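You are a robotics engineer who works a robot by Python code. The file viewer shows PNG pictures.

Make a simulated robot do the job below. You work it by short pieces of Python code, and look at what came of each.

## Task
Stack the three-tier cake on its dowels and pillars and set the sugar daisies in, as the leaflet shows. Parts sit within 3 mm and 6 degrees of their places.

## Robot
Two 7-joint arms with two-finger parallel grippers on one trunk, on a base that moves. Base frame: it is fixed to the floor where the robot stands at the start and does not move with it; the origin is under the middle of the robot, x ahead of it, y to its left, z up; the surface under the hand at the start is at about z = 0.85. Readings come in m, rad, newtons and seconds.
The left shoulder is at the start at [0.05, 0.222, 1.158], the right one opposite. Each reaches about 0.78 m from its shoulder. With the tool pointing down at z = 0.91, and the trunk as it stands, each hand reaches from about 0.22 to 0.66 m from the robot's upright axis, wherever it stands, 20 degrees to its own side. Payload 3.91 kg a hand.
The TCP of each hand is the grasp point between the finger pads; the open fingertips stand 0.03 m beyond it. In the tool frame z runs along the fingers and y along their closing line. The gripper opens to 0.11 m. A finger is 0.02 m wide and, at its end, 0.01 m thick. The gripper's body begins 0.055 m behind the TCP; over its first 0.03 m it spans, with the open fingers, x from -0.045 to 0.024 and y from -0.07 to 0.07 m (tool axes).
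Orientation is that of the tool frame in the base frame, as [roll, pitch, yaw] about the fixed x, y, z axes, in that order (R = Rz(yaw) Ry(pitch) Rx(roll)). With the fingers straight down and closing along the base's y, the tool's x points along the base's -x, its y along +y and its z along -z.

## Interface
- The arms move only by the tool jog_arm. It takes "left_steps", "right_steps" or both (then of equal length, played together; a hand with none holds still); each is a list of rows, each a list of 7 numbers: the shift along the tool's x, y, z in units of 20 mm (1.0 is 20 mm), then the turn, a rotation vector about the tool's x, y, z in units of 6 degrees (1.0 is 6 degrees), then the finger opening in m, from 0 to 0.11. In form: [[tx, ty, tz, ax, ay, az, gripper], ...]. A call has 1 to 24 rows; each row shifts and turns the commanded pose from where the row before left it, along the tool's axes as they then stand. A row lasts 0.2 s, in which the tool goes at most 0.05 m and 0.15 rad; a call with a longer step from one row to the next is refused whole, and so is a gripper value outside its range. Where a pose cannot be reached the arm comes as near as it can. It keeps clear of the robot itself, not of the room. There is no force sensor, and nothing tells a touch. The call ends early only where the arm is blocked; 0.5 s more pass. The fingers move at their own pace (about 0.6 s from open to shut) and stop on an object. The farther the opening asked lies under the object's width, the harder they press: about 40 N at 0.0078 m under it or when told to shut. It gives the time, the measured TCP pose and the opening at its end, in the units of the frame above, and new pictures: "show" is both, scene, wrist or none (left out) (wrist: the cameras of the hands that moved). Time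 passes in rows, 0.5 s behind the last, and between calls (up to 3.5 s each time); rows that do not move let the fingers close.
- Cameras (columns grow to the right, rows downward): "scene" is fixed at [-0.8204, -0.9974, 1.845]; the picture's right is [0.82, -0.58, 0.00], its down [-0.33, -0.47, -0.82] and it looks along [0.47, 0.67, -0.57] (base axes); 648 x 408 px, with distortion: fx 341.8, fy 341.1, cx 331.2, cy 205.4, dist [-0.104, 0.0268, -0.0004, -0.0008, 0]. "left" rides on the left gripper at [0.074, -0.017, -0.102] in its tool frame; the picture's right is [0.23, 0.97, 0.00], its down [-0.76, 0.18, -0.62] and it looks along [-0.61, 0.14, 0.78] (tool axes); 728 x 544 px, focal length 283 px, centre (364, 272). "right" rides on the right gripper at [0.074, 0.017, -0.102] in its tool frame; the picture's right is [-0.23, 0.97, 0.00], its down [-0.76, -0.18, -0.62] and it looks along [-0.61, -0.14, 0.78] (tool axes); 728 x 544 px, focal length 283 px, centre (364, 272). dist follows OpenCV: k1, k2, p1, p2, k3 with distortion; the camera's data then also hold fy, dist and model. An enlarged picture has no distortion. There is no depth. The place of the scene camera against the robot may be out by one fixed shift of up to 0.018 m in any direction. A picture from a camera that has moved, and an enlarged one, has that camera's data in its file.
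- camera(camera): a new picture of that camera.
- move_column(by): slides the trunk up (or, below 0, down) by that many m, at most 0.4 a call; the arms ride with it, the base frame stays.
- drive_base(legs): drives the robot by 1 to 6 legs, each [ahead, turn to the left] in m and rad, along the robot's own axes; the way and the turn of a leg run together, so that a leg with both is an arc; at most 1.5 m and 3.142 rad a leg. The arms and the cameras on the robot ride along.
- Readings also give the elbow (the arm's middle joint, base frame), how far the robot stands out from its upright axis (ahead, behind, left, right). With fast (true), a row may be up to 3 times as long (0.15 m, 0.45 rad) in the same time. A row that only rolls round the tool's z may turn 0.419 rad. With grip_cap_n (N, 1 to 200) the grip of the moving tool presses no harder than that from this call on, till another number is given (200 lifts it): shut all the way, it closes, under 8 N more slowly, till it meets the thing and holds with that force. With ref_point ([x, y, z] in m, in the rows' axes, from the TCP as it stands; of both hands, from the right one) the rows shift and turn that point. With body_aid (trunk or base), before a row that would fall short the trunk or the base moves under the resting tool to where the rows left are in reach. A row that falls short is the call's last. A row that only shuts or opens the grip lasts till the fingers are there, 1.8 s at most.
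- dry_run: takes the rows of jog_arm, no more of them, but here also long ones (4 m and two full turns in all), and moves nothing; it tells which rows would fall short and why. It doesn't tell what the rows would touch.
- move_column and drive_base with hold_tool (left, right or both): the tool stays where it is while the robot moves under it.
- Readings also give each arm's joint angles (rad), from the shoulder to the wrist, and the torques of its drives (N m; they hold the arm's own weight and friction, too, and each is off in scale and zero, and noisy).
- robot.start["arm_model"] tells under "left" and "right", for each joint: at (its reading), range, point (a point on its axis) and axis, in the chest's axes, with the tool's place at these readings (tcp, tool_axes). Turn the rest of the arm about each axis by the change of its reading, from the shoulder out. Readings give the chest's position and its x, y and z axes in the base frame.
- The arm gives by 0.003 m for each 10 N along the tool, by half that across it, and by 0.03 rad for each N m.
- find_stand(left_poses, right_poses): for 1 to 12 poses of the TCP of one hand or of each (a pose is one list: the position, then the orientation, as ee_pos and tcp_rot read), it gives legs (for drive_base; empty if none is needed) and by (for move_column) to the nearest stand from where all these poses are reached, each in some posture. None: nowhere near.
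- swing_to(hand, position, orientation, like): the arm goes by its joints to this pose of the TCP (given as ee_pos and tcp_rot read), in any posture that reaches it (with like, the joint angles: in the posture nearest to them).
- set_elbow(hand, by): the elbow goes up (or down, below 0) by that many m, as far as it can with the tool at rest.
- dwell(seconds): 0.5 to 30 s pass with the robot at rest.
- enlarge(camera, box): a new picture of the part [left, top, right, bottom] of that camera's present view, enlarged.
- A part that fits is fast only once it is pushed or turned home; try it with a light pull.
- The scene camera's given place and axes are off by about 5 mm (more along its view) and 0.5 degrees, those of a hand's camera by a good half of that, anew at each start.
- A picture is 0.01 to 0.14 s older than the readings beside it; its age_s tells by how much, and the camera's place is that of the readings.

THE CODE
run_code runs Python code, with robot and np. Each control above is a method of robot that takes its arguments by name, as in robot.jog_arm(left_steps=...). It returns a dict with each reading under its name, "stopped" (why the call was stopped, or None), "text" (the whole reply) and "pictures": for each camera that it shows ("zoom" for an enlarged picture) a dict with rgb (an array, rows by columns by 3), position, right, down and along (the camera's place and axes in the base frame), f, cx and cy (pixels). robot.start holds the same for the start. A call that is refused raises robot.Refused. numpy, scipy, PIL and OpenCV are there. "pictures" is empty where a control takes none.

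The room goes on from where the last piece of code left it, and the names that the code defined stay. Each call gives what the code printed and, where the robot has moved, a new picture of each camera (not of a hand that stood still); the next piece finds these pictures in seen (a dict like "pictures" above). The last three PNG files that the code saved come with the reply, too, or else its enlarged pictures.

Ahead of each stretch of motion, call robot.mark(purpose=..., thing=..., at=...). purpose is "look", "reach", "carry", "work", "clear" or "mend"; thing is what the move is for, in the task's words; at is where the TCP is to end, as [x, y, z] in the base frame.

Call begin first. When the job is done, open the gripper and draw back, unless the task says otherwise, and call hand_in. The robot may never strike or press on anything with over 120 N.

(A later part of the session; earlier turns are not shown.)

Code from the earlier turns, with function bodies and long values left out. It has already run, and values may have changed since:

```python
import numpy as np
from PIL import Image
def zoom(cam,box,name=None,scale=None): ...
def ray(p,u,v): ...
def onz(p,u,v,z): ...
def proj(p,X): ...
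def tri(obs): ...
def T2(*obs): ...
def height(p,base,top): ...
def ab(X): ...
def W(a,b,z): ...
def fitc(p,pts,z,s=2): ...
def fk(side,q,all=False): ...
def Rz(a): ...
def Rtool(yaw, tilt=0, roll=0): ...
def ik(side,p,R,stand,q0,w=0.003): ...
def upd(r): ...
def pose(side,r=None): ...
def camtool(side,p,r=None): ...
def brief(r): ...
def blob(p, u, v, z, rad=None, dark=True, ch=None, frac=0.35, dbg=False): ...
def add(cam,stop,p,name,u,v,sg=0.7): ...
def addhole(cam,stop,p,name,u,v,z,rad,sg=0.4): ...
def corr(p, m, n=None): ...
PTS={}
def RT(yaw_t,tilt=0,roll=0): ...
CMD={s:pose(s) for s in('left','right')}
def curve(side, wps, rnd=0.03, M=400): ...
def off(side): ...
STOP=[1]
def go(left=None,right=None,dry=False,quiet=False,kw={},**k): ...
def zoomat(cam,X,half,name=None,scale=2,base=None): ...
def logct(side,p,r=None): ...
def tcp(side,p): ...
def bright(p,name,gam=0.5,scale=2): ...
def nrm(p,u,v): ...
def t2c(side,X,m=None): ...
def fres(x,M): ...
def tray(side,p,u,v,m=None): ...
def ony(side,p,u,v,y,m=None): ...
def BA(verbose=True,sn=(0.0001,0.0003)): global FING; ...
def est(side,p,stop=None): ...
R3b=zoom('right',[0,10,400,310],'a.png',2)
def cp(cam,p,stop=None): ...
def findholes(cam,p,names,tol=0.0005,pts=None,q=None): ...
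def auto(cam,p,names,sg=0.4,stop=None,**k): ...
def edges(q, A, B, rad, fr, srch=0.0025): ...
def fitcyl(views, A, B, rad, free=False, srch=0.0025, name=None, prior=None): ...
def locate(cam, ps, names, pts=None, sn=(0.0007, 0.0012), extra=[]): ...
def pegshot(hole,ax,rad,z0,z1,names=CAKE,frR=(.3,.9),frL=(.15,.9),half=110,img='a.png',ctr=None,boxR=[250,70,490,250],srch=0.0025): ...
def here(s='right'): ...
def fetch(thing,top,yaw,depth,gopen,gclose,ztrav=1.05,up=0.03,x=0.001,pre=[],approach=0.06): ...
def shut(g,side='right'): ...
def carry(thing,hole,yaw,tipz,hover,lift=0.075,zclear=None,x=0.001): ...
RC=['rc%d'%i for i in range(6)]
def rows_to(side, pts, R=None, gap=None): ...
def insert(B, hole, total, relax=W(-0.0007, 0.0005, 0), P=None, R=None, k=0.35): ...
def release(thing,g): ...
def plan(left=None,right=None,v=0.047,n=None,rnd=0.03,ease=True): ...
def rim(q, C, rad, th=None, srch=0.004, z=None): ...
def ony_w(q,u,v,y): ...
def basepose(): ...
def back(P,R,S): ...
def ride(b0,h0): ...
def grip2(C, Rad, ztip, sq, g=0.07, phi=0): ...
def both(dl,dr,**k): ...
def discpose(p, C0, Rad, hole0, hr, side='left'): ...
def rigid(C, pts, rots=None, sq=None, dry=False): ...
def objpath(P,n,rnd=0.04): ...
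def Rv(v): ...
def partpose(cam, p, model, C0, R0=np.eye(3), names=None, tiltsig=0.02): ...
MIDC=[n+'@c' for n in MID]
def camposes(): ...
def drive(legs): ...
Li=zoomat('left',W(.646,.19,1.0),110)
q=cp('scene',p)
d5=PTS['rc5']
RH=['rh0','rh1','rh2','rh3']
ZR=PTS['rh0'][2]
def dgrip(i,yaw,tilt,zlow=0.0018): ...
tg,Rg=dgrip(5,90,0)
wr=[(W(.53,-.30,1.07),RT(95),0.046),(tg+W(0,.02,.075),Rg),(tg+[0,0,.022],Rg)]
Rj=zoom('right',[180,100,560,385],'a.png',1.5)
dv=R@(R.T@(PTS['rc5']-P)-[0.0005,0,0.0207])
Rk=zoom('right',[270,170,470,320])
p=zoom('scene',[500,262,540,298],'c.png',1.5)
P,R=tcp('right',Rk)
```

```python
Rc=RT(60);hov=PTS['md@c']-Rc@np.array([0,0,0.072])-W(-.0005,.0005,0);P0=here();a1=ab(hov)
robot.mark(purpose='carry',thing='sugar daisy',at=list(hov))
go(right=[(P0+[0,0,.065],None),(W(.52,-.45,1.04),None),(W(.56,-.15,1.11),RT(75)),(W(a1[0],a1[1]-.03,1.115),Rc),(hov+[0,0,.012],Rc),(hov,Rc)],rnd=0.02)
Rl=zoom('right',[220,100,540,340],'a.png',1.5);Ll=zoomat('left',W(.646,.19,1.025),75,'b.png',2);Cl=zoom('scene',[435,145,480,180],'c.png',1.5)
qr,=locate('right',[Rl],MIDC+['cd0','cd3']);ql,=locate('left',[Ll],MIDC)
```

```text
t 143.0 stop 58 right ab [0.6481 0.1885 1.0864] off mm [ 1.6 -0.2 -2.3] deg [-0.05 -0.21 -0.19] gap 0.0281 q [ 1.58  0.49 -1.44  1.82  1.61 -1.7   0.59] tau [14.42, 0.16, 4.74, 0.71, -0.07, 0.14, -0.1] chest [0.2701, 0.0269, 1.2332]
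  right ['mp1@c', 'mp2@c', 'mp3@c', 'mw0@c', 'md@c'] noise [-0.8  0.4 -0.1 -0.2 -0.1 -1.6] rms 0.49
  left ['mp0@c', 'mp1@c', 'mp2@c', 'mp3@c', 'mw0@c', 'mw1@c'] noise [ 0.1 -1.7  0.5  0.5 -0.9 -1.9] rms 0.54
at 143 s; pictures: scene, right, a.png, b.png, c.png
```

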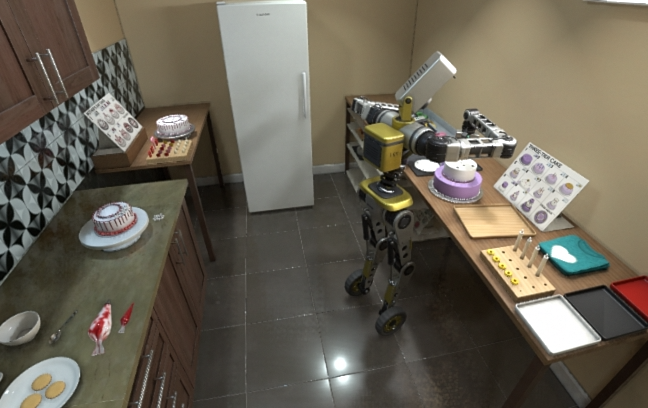

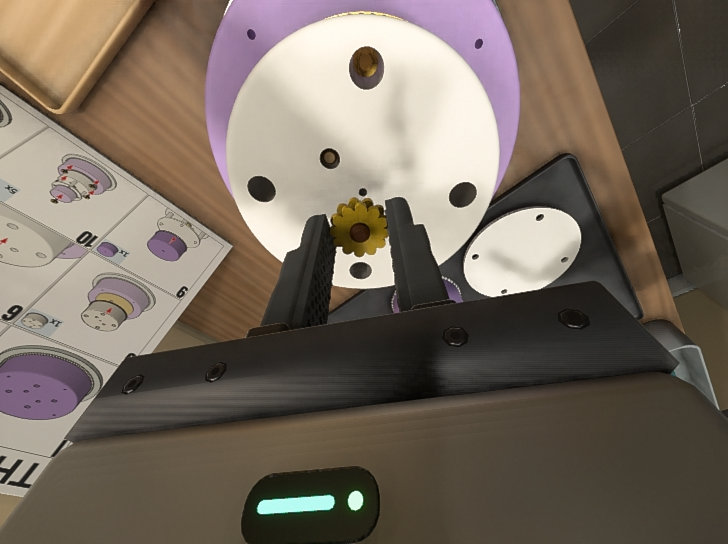

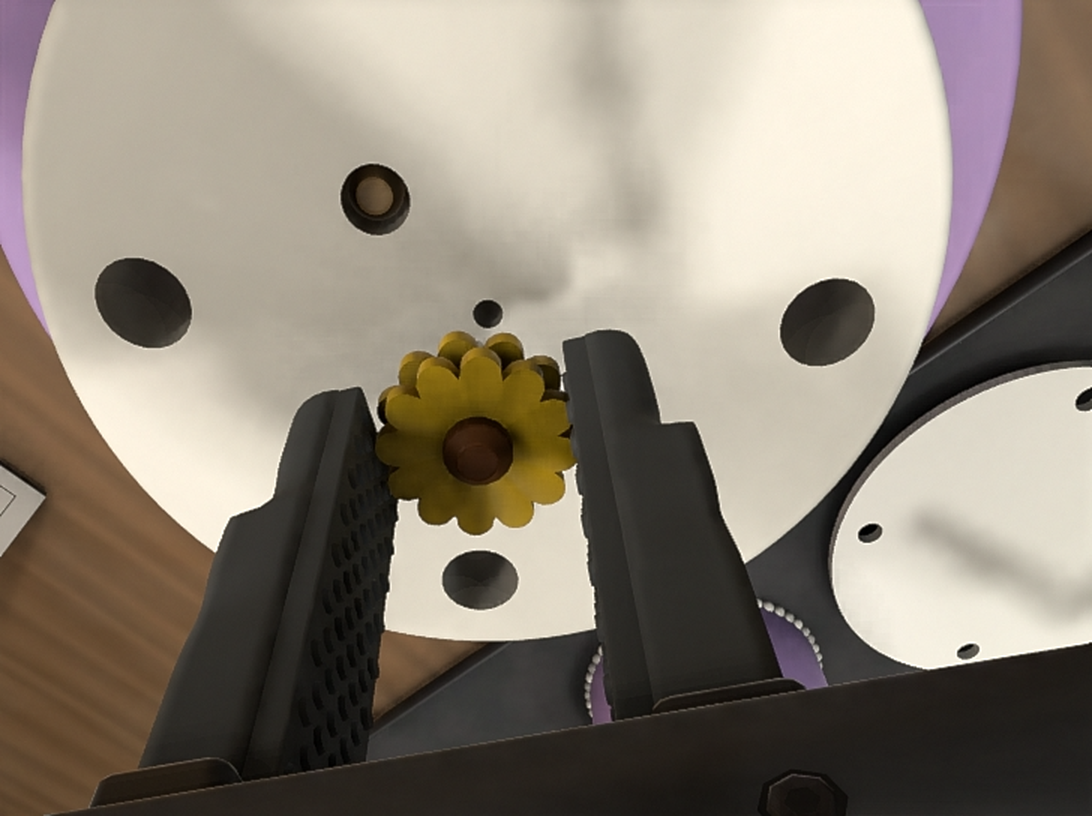

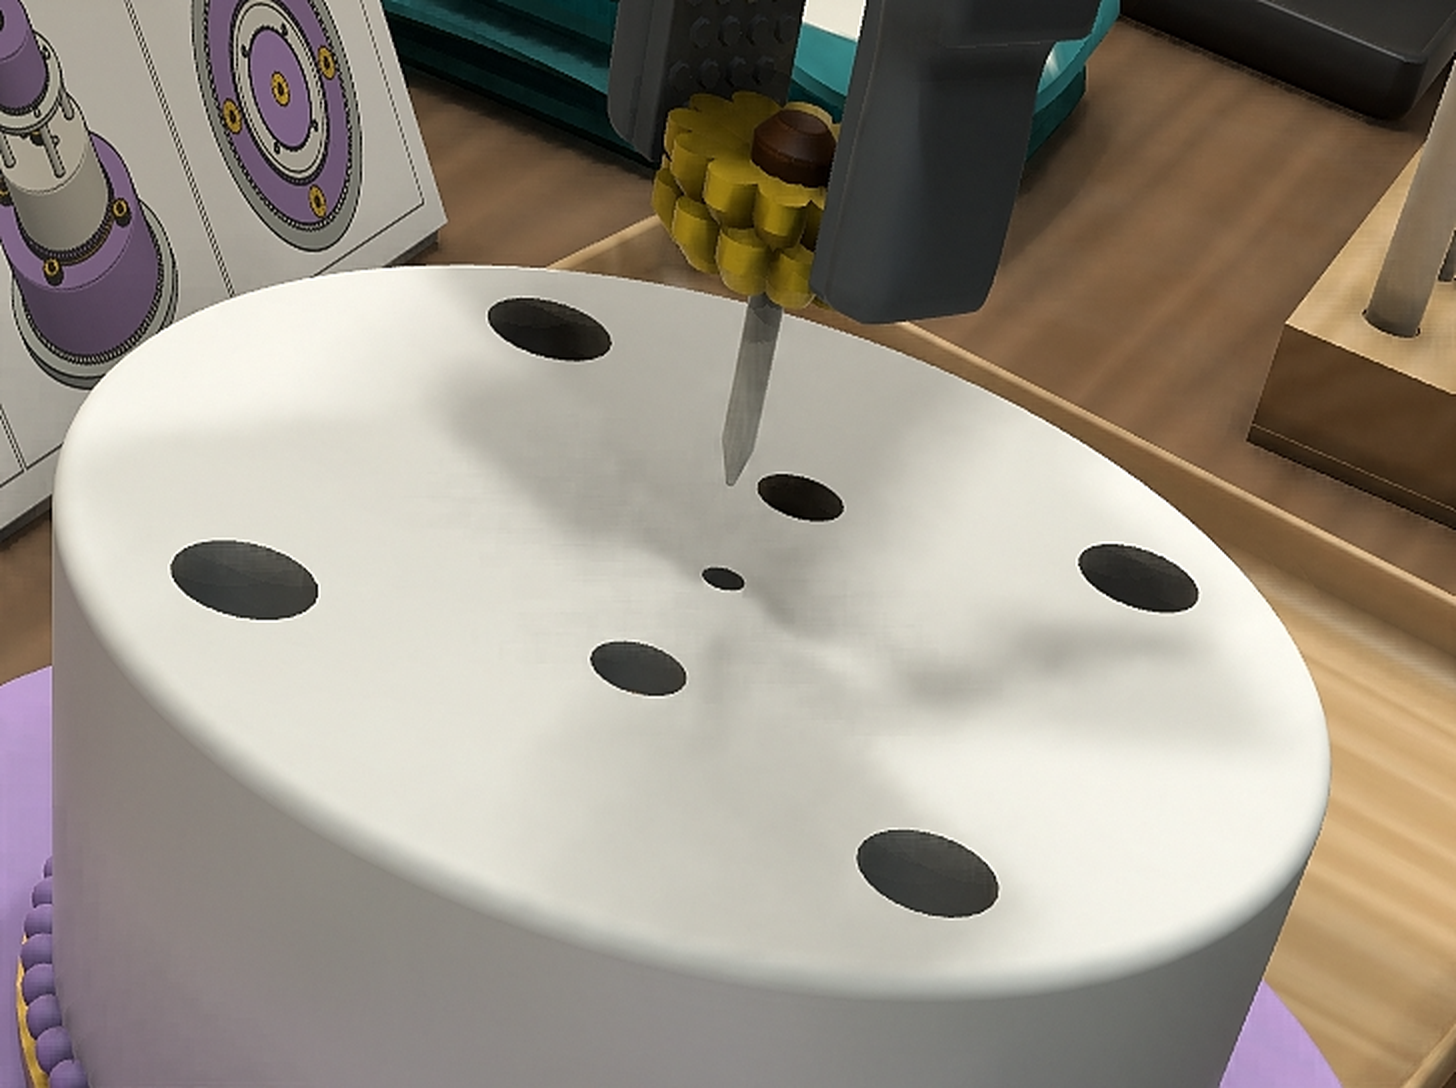

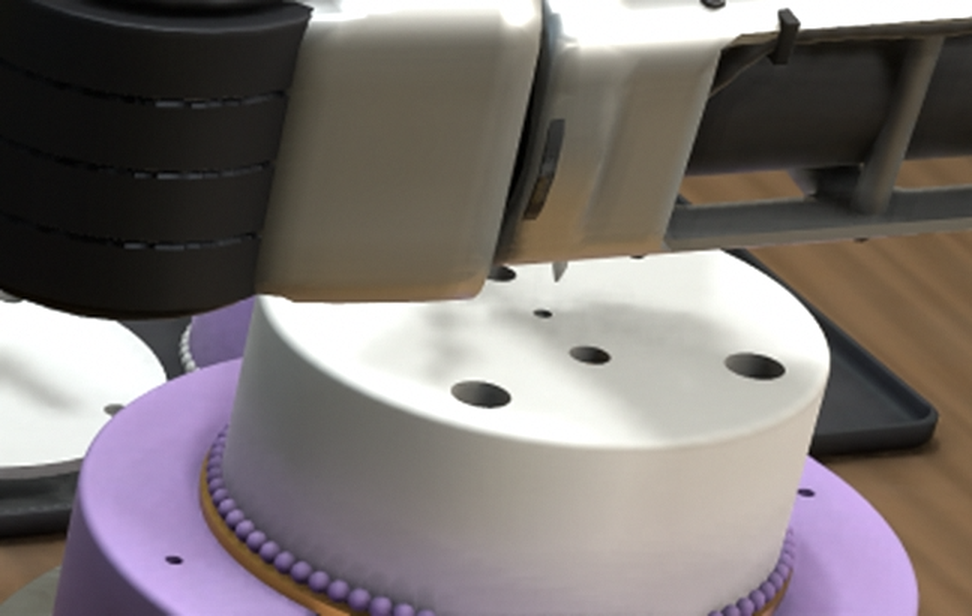

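```python
Rl2=zoom('right',[200,10,540,265]);auto('right',Rl2,['cd0','cd3']);auto('right',Rl,MIDC);auto('left',Ll,MIDC);add('left',STOP[0],Ll,'md@c',723.5/2,578.5/2,.6)
Ll2=zoomat('left',W(.646,.19,1.0),110);auto('left',Ll2,['cd0','cd1','cd2'])
BA(['md','mp'],sn=(0.0005,0.001))
Rl3=zoom('right',[300,165,422,257]);bright(Rl3,'a.png',.8)
qr,ql=cp('right',Rl3),cp('left',Ll);P,R=est('right',Rl3)
top,e=tri([(qr,*(proj(qr,onz(cp('right',Rl),478/1.5,461/1.5,1.067)))),(ql,800/2,123/2)]);print('dome top in tool',R.T@(top-P)*1000,e)
A=top-[0,0,.025];B=top-[0,0,.036]
o,d=ray(ql,730/2,485/2);ax=R[:,2];t=np.linalg.lstsq(np.c_[d,-ax],top-o,rcond=None)[0];tip=o+t[0]*d
print('tip in tool',R.T@(tip-P)*1000,'len',t[1],'tip-hole',ab(tip-PTS['md@c'])*1000,'pix',proj(qr,tip)*2)
print('scene tip',proj(cp('scene',Cl),tip)*1.5,proj(cp('scene',Cl),PTS['md@c'])*1.5,'off',ab(P-here())*1000)
```

```text
right ['cd0', 'cd3']
right ['mp1@c', 'mp2@c', 'mp3@c', 'mw0@c', 'md@c']
left ['mp0@c', 'mp1@c', 'mp2@c', 'mp3@c', 'mw0@c', 'mw1@c']
left ['cd1', 'cd2']
rms 0.29 cost 91.7 bad [] finger [10.8232 -8.6559 29.0834  0.709 ] [0.3096 0.3564 0.532  0.1736]
left [-3.   3.   4.6  1.1  4.1  6.3] +- [0.2 0.3 0.4 0.7 0.7 0.6]
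right [ 2.   0.7  4.8 -4.6  1.8  6.5] +- [0.2 0.3 0.4 0.9 0.7 0.6]
scene [-1.2  5.9 15.5  9.4  2.6  6.2] +- [1.6 1.4 1.2 0.6 0.7 0.9]
md ab [0.615  0.6377 0.9239] +- [0.3 0.4 0.4]
md@c ab [0.6458 0.1892 1.0161] +- [0.3 0.2 0.4]
mp0 ab [0.5698 0.5937 0.9239] +- [0.3 0.4 0.4]
mp0@c ab [0.6009 0.1446 1.0161] +- [0.3 0.3 0.4]
mp1 ab [0.5711 0.683  0.9239] +- [0.3 0.4 0.4]
mp1@c ab [0.6014 0.234  1.0161] +- [0.3 0.2 0.4]
mp2 ab [0.6602 0.6816 0.9239] +- [0.3 0.4 0.4]
mp2@c ab [0.6906 0.2337 1.0161] +- [0.2 0.2 0.4]
mp3 ab [0.6589 0.5924 0.9239] +- [0.3 0.3 0.4]
mp3@c ab [0.6902 0.1444 1.0161] +- [0.3 0.2 0.4]
dome top in tool [-0.3179  0.0303 19.7562] [0.0002394169623733003, 0.00023941696237338633]
tip in tool [-0.439  -0.0845 59.8887] len 0.040132538155764994 tip-hole [ 1.6973 -0.7668 10.8285] pix [716.2837 423.3935]
scene tip [557.01   283.4589] [542.9793 314.8452] off [ 0.494  -0.7416 -1.8482]
at 143 s; pictures: a.png
```

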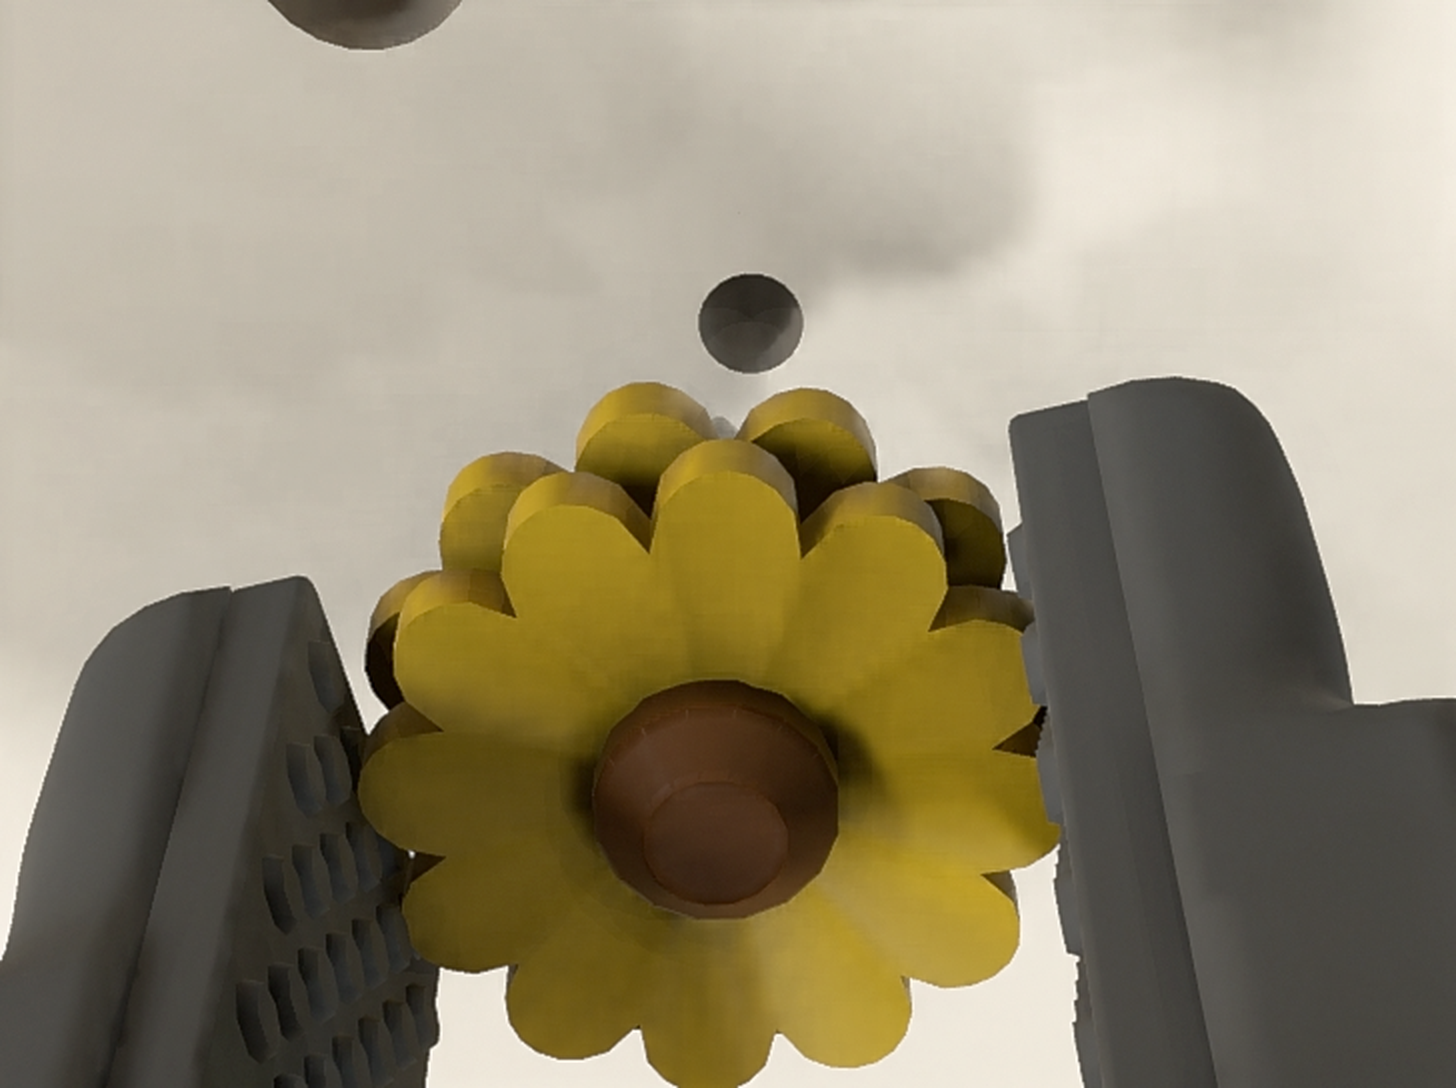

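```python
dv=W(-.0017,.0006,0);p0=here()+dv
rows_to('right',[p0-[0,0,z] for z in(.006,.010,.014,.021,.030,.036,.0385)])
Ll=zoomat('left',W(.646,.19,1.025),62,'b.png',1.5);Rl3=zoom('right',[300,165,422,257]);bright(Rl3,'a.png',.8,1)
print(ab(tcp('right',Rl3)[0]))
```

```text
t 144.7 stop 59 ab [0.646  0.1892 1.0504] off [ 1.2 -0.1  0.2] [ 0.05 -0.26 -0.07] gap 0.0281 tau [12.85, -0.13, 3.94, 0.41, -0.1, 0.22, -0.06]
[0.6445 0.1887 1.0493]
at 145 s; pictures: scene, right, b.png, a.png
```

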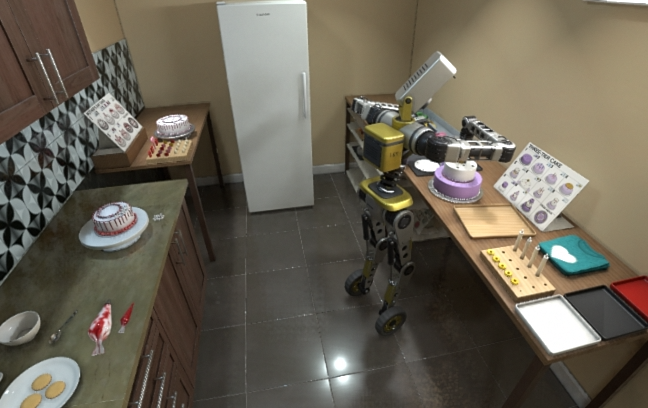

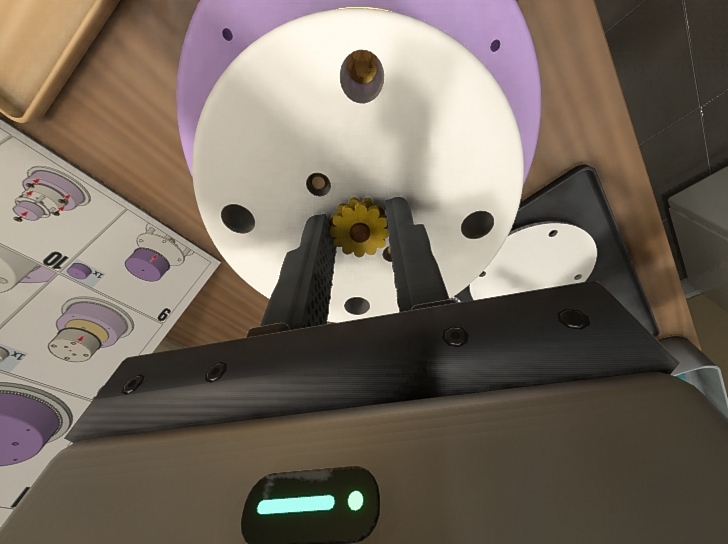

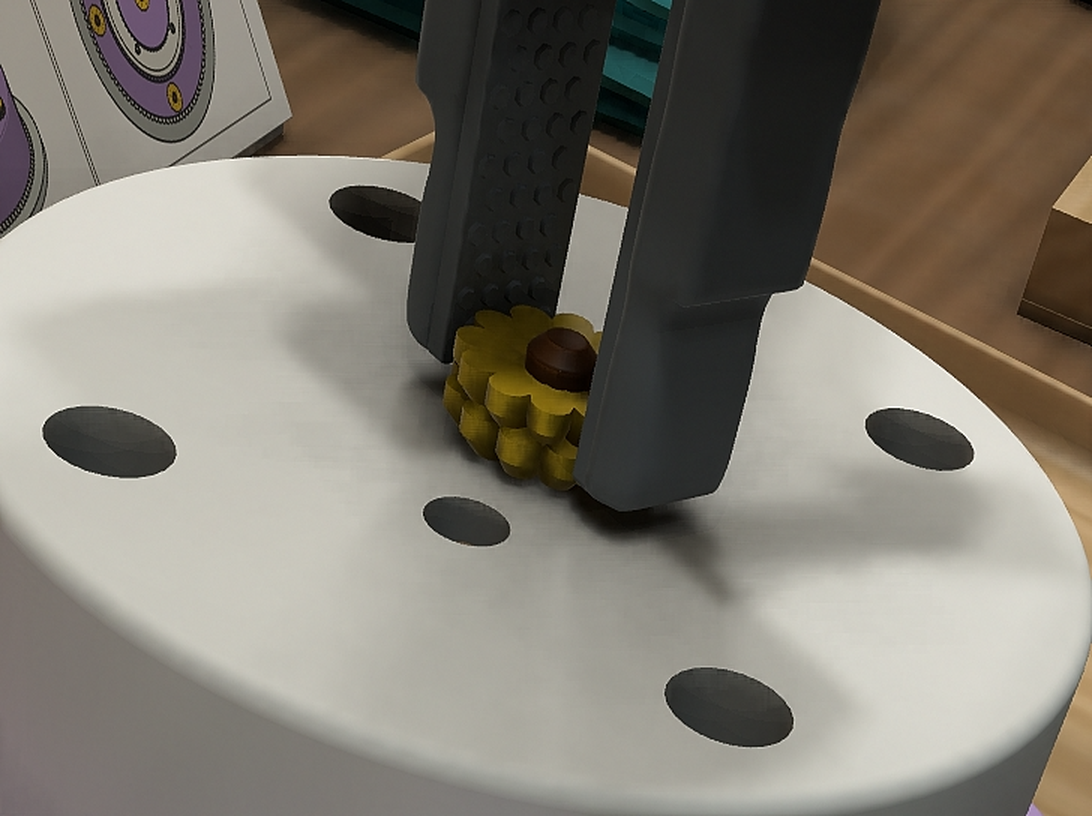

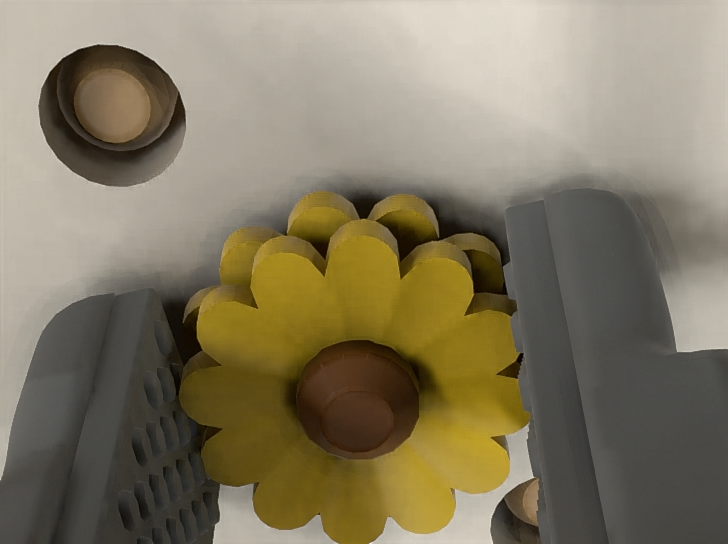

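```python
robot.mark(purpose='clear',thing='sugar daisy',at=list(here()))
go(right=[(None,None,0.04)],n=1,quiet=True,kw=dict(grip_cap_n=200))
OFFR=W(0,-.0005,-.0008)
def fetch2(thing,top,yaw,depth,gopen,zup,zrack,approach=0.055,x=0.001):
    Rg=RT(yaw);tgt=top-Rg@np.array([x,0,0.029-depth])-OFFR;a=ab(tgt);h=here();ah=ab(h)
    robot.mark(purpose='reach',thing=thing,at=list(tgt))
    go(right=[(np.r_[h[:2],zup],None),(W(ah[0],min(ah[1]-.08,.06),zup),None,gopen),(W(a[0],a[1]+0.035,zrack),Rg,gopen),(tgt+[0,0,approach],Rg),(tgt,Rg)],rnd=0.02)
    p=zoom('right',[260,130,460,300]);bright(p,'a.png',.7,1)
    P,R=tcp('right',p);X=R.T@(top-P);print('in tool',X*1000);return X
X=fetch2('pillar',PTS['rp0'],40,0.035,0.034,1.095,1.065)
p=zoomat('left',W(.646,.19,1.02),100,'b.png',1)
```

```text
t 149.2 stop 61 right ab [ 0.6284 -0.3594  0.9866] off mm [ 0.3 -0.1 -0.9] deg [ 0.21  0.25 -0.07] gap 0.0342 q [ 1.43  1.95 -1.66  1.72  1.59 -1.35 -0.63] tau [1.33, 1.98, 4.95, 0.63, -0.12, -0.12, 0.05] chest [0.2713, 0.0252, 1.2302]
in tool [ 0.9276 -0.6021 -5.9366]
at 149 s; pictures: scene, right, a.png, b.png
```

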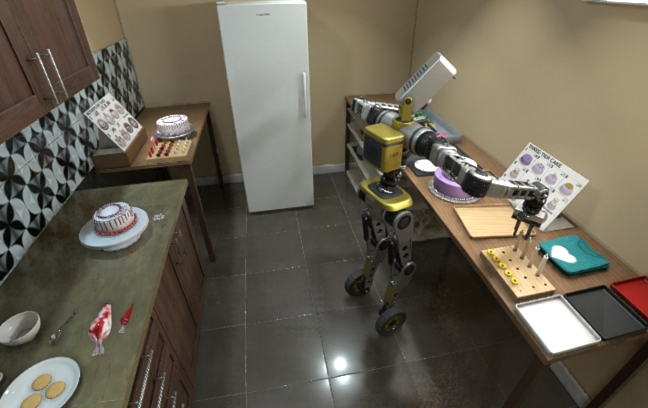

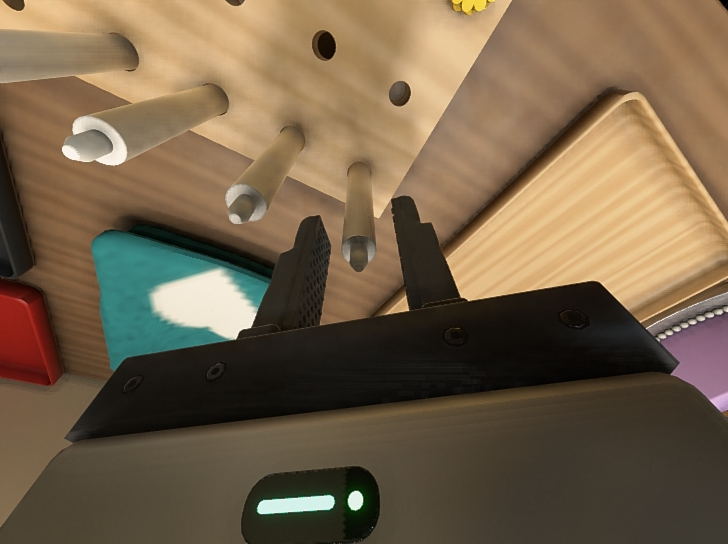

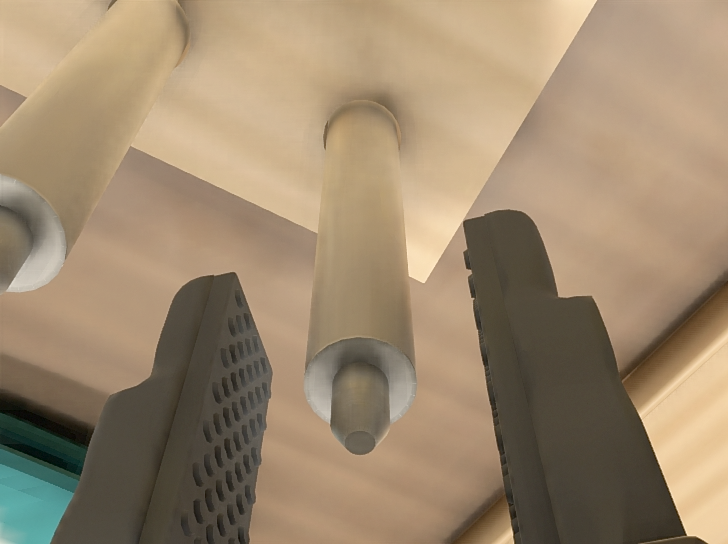

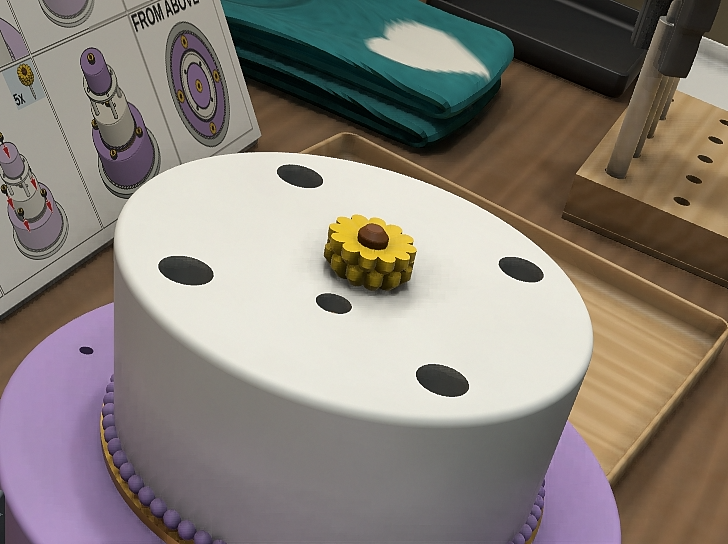

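```python
OFFC=W(.0003,0,-.0012)
def carryp(hole,yaw,X,L=0.138,hover=0.011):
    Rc=RT(yaw);hov=hole-Rc@np.array([X[0],0,X[2]+L+hover])-OFFC;P0=here();zc=hov[2]+0.028;a0=ab(P0);a1=ab(hov)
    robot.mark(purpose='carry',thing='pillar',at=list(hov))
    go(right=[(P0+[0,0,.075],None),(W(a0[0],a0[1]+.08,P0[2]+.12),None),(W((a0[0]+a1[0]*2)/3,-.03,zc),Rc),(W(a1[0],a1[1]-.03,zc),Rc),(hov+[0,0,.012],Rc),(hov,Rc)],rnd=0.02)
shut(0.009)
carryp(PTS['mp2@c'],40,X)
MN=['mp0@c','mp1@c','mp2@c','mp3@c','mw0@c','mw1@c','cd0','cd1','cd2','cd3']
A,B,P,R,qr,ql=pegshot(PTS['mp2@c'],(X[0],0),.008,.03,X[2]+.138,names=MN,frR=(.15,.8),frL=(.35,.9),boxR=[200,20,540,275],half=120,ctr=W(.646,.19,1.04),srch=.004)
p=zoomat('left',B,61,'b.png',1);print(proj(cp('left',p),B))
```

```text
t 150.2 stop 62 right ab [ 0.6282 -0.3594  0.9866] off mm [ 0.1 -0.1 -0.9] deg [-0.04 -0.18 -0.01] gap 0.0145 q [ 1.43  1.95 -1.66  1.73  1.59 -1.34 -0.63] tau [1.19, 1.37, 4.72, 0.01, -0.04, 0.01, -0.03] chest [0.2712, 0.0253, 1.2303]
t 154.3 stop 63 right ab [0.6921 0.2328 1.1608] off mm [ 1.1 -1.5  0.4] deg [-0.02 -0.01 -0.12] gap 0.0145 q [ 1.82  0.31 -1.54  1.44  1.8  -1.71  0.75] tau [15.93, -0.31, 4.88, -0.98, 0.0, -0.02, -0.11] chest [0.2699, 0.026, 1.2349]
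  right ['mp1@c', 'mp2@c', 'mp3@c', 'mw0@c', 'mw1@c', 'cd1'] noise [-1.2  0.5  0.4 -0.4 -2.   1.6] rms 0.58
  left ['mp0@c', 'mp1@c', 'mp2@c', 'mp3@c', 'mw1@c', 'cd2'] noise [-0.4 -0.7 -0.   0.3 -0.2 -0.2] rms 0.20
off [ 0.9 -1.2  0.4] in tool [ 0.2  0.2 30. ] [ -0.    0.  132.1] e 0.09 tilt deg [0. 0.] tip-hole [ 1.1 -0.6 12.6]
[364.8884 250.2898]
at 154 s; pictures: scene, right, a.png, b.png
```

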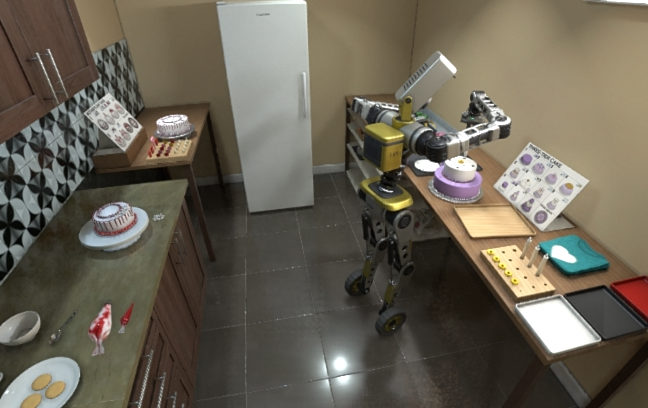

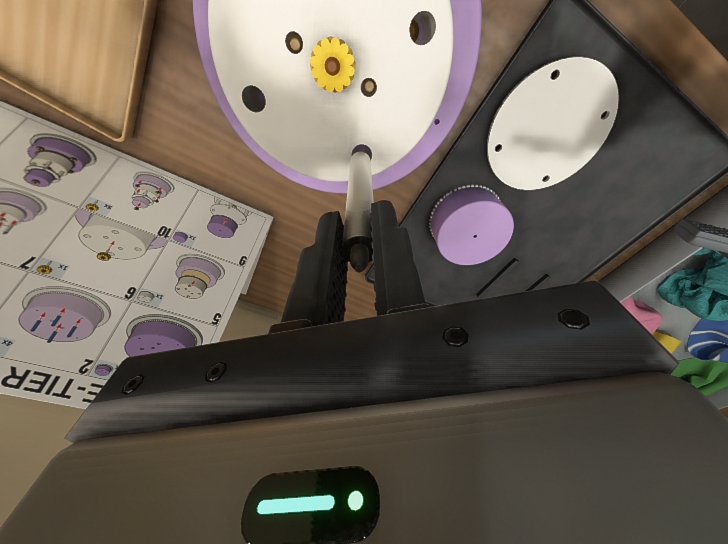

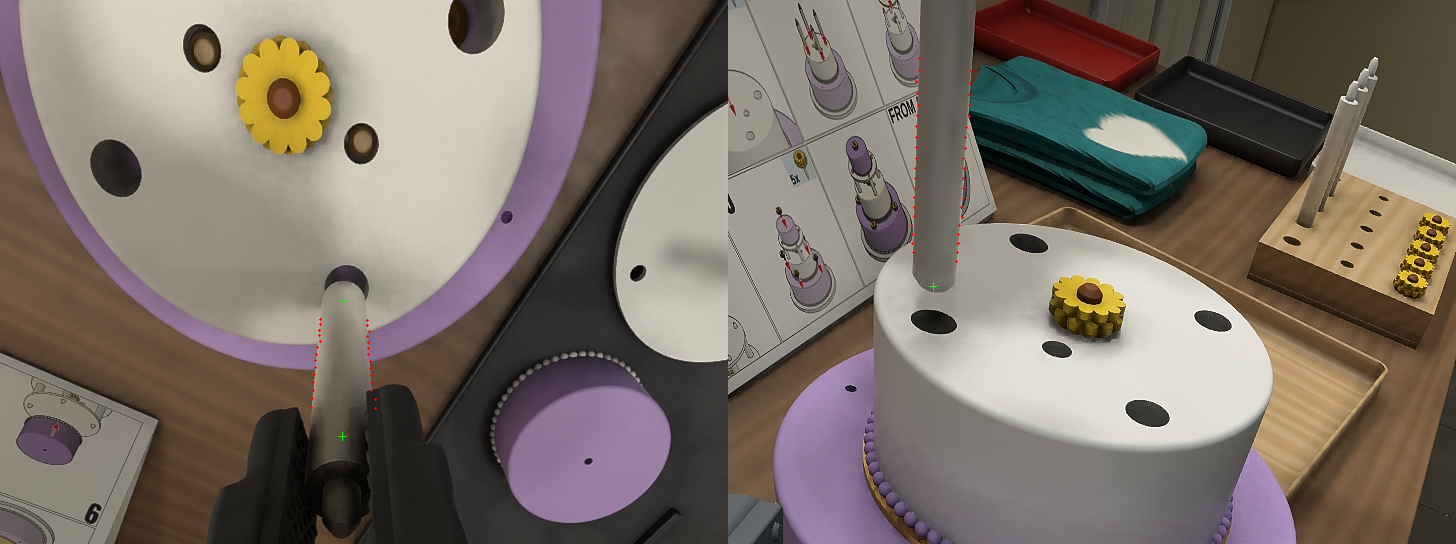

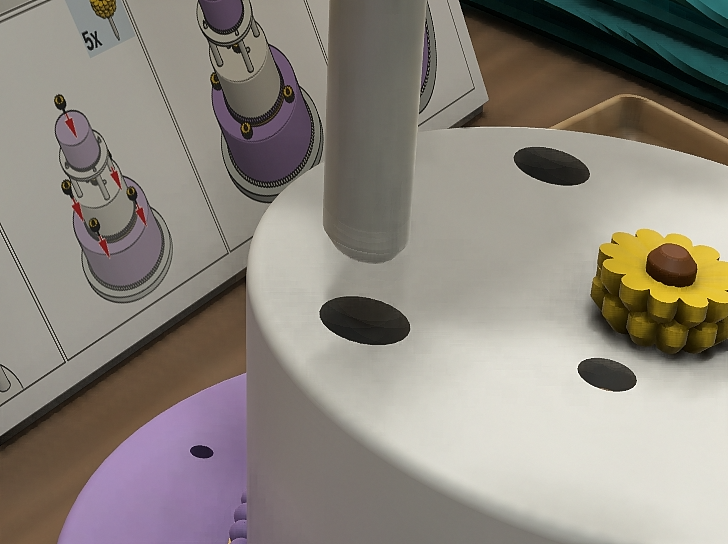

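```python
insert(B,PTS['mp2@c'],0.074,P=P,relax=W(.0005,-.0005,0))
p=zoom('right',[260,130,460,300]);bright(p,'a.png',.7,1);P,R=tcp('right',p);print('tip z',(P+R@[0,0,X[2]+.138])[2],ab(P-here())*1000)
```

```text
t 156.0 stop 64 ab [0.6922 0.2329 1.077 ] off [ 2.1 -1.7  3.2] [ 0.17 -0.16 -0.07] gap 0.0145 tau [10.05, -1.01, 2.25, -0.22, -0.15, 0.34, -0.12]
tip z 0.9455026686314425 [ 0.4849 -2.7162  3.7811]
at 156 s; pictures: scene, right, a.png
```

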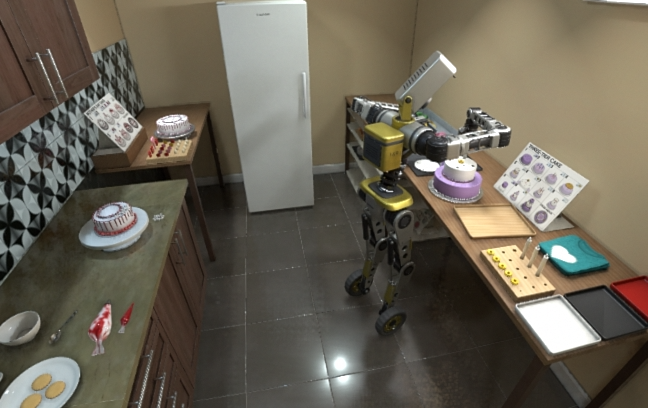

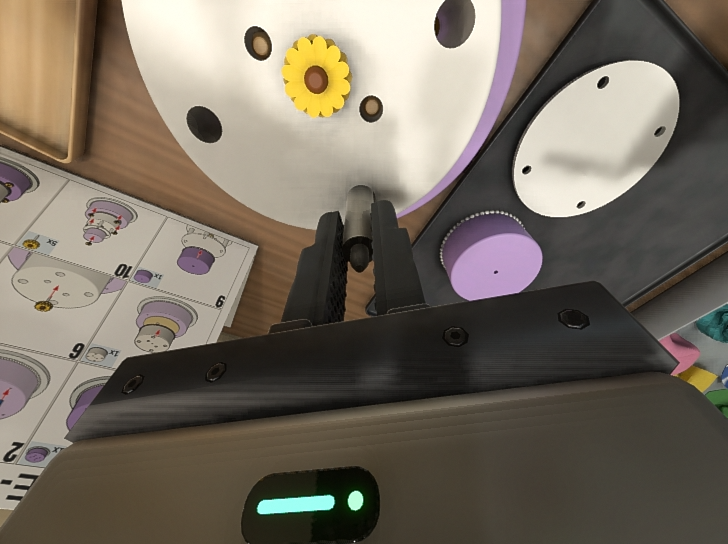

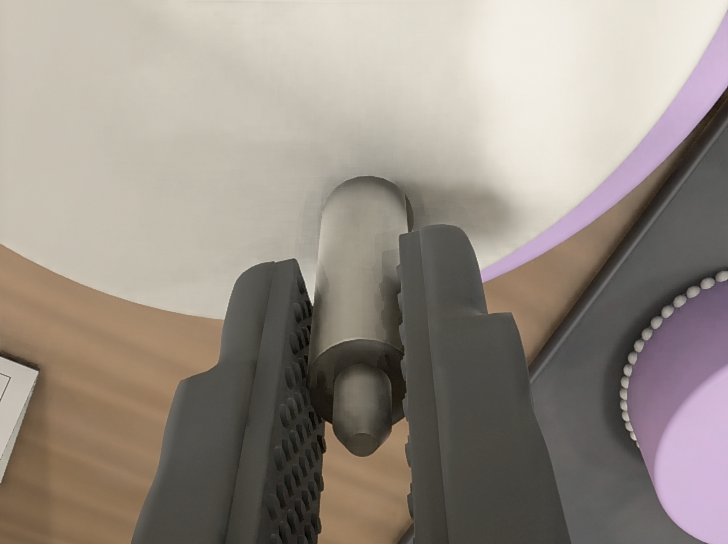

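```python
def pillar(i,hole):
    global X,A,B,P,R
    X=fetch2('pillar',PTS['rp%d'%i],40,0.035,0.034,1.145,1.065)
    assert abs(X[0])<.006 and abs(X[1])<.003,'off'
    r=shut(0.009);assert 0.0135<r['right_finger_gap']<0.0165
    carryp(PTS[hole],40,X,hover=.009)
    A,B,P,R,qr,ql=pegshot(PTS[hole],(X[0],0),.008,.03,X[2]+.1375,names=[n for n in MN if n not in USED],frR=(.15,.8),frL=(.35,.9),boxR=[200,20,540,275],half=120,ctr=W(.646,.19,1.04),srch=.004)
USED=['mp2@c']
release('pillar',0.03)
pillar(1,'mp1@c')
```

```text
t 161.2 stop 66 right ab [ 0.6262 -0.4094  0.9876] off mm [-0.8 -0.   0.1] deg [-0.03 -0.02 -0.01] gap 0.034 q [ 1.72  1.96 -1.83  1.54  1.52 -1.44 -0.8 ] tau [0.6, -1.79, 5.11, 1.11, -0.14, -0.03, 0.04] chest [0.2707, 0.0266, 1.2335]
in tool [ 0.4207  0.0069 -4.9807]
t 162.2 stop 67 right ab [ 0.6261 -0.4094  0.9877] off mm [-0.9 -0.1  0.2] deg [-0.06  0.02 -0.24] gap 0.0147 q [ 1.72  1.96 -1.83  1.54  1.52 -1.44 -0.8 ] tau [0.72, -2.47, 4.74, 0.87, 0.0, 0.04, -0.06] chest [0.2707, 0.0267, 1.2335]
t 166.4 stop 68 right ab [0.6023 0.2334 1.1563] off mm [ 0.9 -0.9 -3. ] deg [-0.06  0.02 -0.24] gap 0.0147 q [ 1.82  0.32 -1.47  1.75  1.84 -1.7   1.07] tau [13.75, 0.69, 4.65, -0.86, -0.13, 0.14, 0.07] chest [0.2704, 0.027, 1.2304]
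  right ['mp0@c', 'mp1@c', 'mp3@c', 'mw0@c', 'mw1@c', 'cd0', 'cd1'] noise [-0.7  0.1 -0.1 -1.2 -0.7 -0. ] rms 0.48
  left ['mp0@c', 'mp1@c', 'mp3@c', 'mw1@c', 'cd2'] noise [1.2 0.3 0.3 0.1 0.8 1.3] rms 0.27
off [ 0.4 -1.2 -2.7] in tool [-1.  -0.1 30. ] [ -1.   -0.2 132.5] e 0.08 tilt deg [ 0.1 -0.1] tip-hole [ 1.4 -0.5  8. ]
at 166 s; pictures: scene, right, a.png
```

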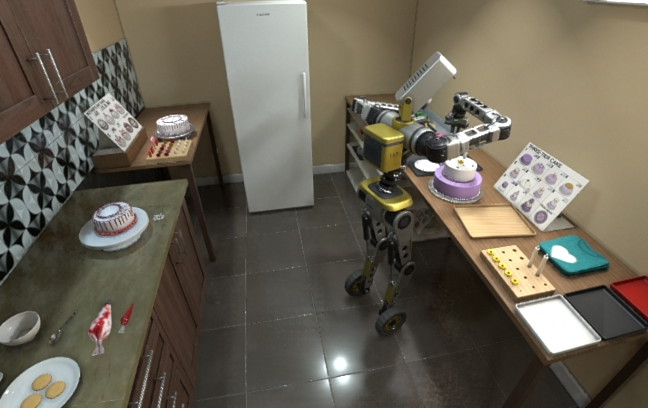

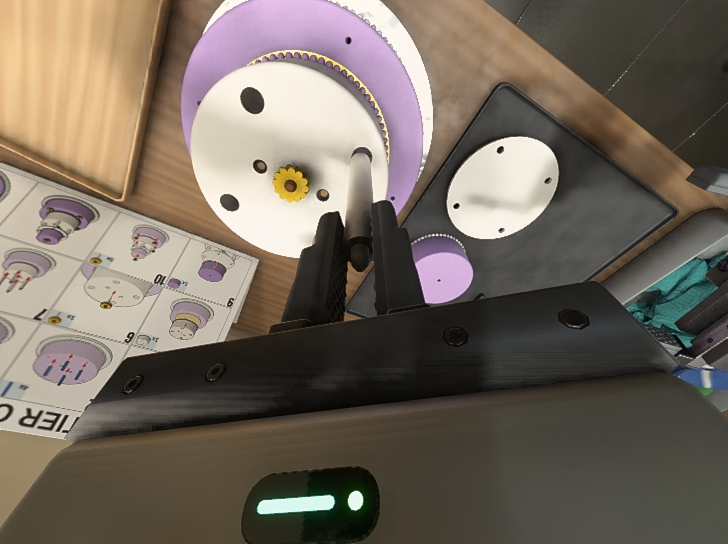

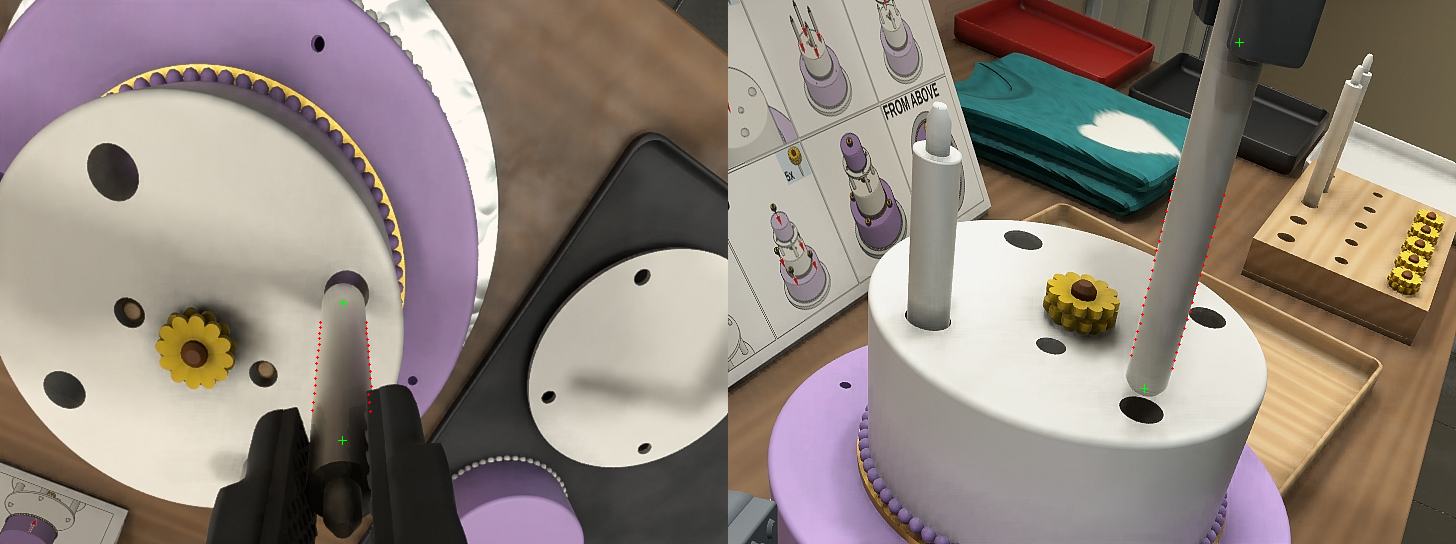

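```python
def seatp(hole):
    insert(B,PTS[hole],0.0725,P=P,relax=W(.0005,-.0008,0))
    p=robot.camera(camera='right')['pictures']['right'];P_,R_=tcp('right',p);tz=(P_+R_@[0,0,X[2]+.1375])[2];print('tip z',tz)
    assert tz<0.949
    release('pillar',0.03);USED.append(hole)
seatp('mp1@c')
OFFC=W(.0008,-.0008,-.0015)
pillar(2,'mp3@c')
```

```text
t 168.2 stop 69 ab [0.6009 0.2313 1.0791] off [ 0.9 -3.4  0.3] [ 0.03  0.1  -0.24] gap 0.0147 tau [11.76, -0.42, 3.55, -0.55, -0.21, 0.3, -0.09]
tip z 0.9454898800680013
t 173.4 stop 71 right ab [ 0.6267 -0.462   0.9869] off mm [-0.1 -2.6 -0.6] deg [ 0.07  0.06 -0.24] gap 0.0336 q [ 1.66  1.9  -1.81  1.31  1.59 -1.41 -0.99] tau [0.7, -1.82, 4.67, 0.4, -0.07, 0.05, 0.01] chest [0.2705, 0.0261, 1.235]
in tool [ 0.6388  0.6685 -5.729 ]
t 174.5 stop 72 right ab [ 0.6265 -0.4622  0.9881] off mm [-0.2 -2.7  0.6] deg [-0.03 -0.1   0.05] gap 0.0142 q [ 1.66  1.9  -1.81  1.31  1.58 -1.41 -0.99] tau [0.9, -1.97, 4.66, 0.08, -0.05, -0.02, -0.06] chest [0.2705, 0.0262, 1.235]
t 178.8 stop 73 right ab [0.6907 0.1438 1.1563] off mm [ 0.8 -1.8 -2.6] deg [-0.03 -0.1   0.05] gap 0.0142 q [ 1.78  0.6  -1.48  1.71  1.77 -1.75  0.74] tau [14.46, -0.89, 4.76, -0.74, -0.11, 0.06, -0.06] chest [0.2705, 0.0262, 1.2349]
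  right ['mp0@c', 'mp3@c', 'mw0@c', 'mw1@c', 'cd3'] noise [ 0.  -0.  -0.9  0.5 -0.2  1.3] rms 0.44
  left ['mp0@c', 'mp3@c', 'mw1@c', 'cd2'] noise [ 1.2  0.2  0.4 -0.1  0.8  1.1] rms 0.32
off [ 0.5 -0.7 -2.9] in tool [-0.6  0.2 30. ] [ -0.4   0.6 131.8] e 0.06 tilt deg [-0.1  0.2] tip-hole [0.3 1.5 8.1]
at 179 s; pictures: scene, right, a.png
```

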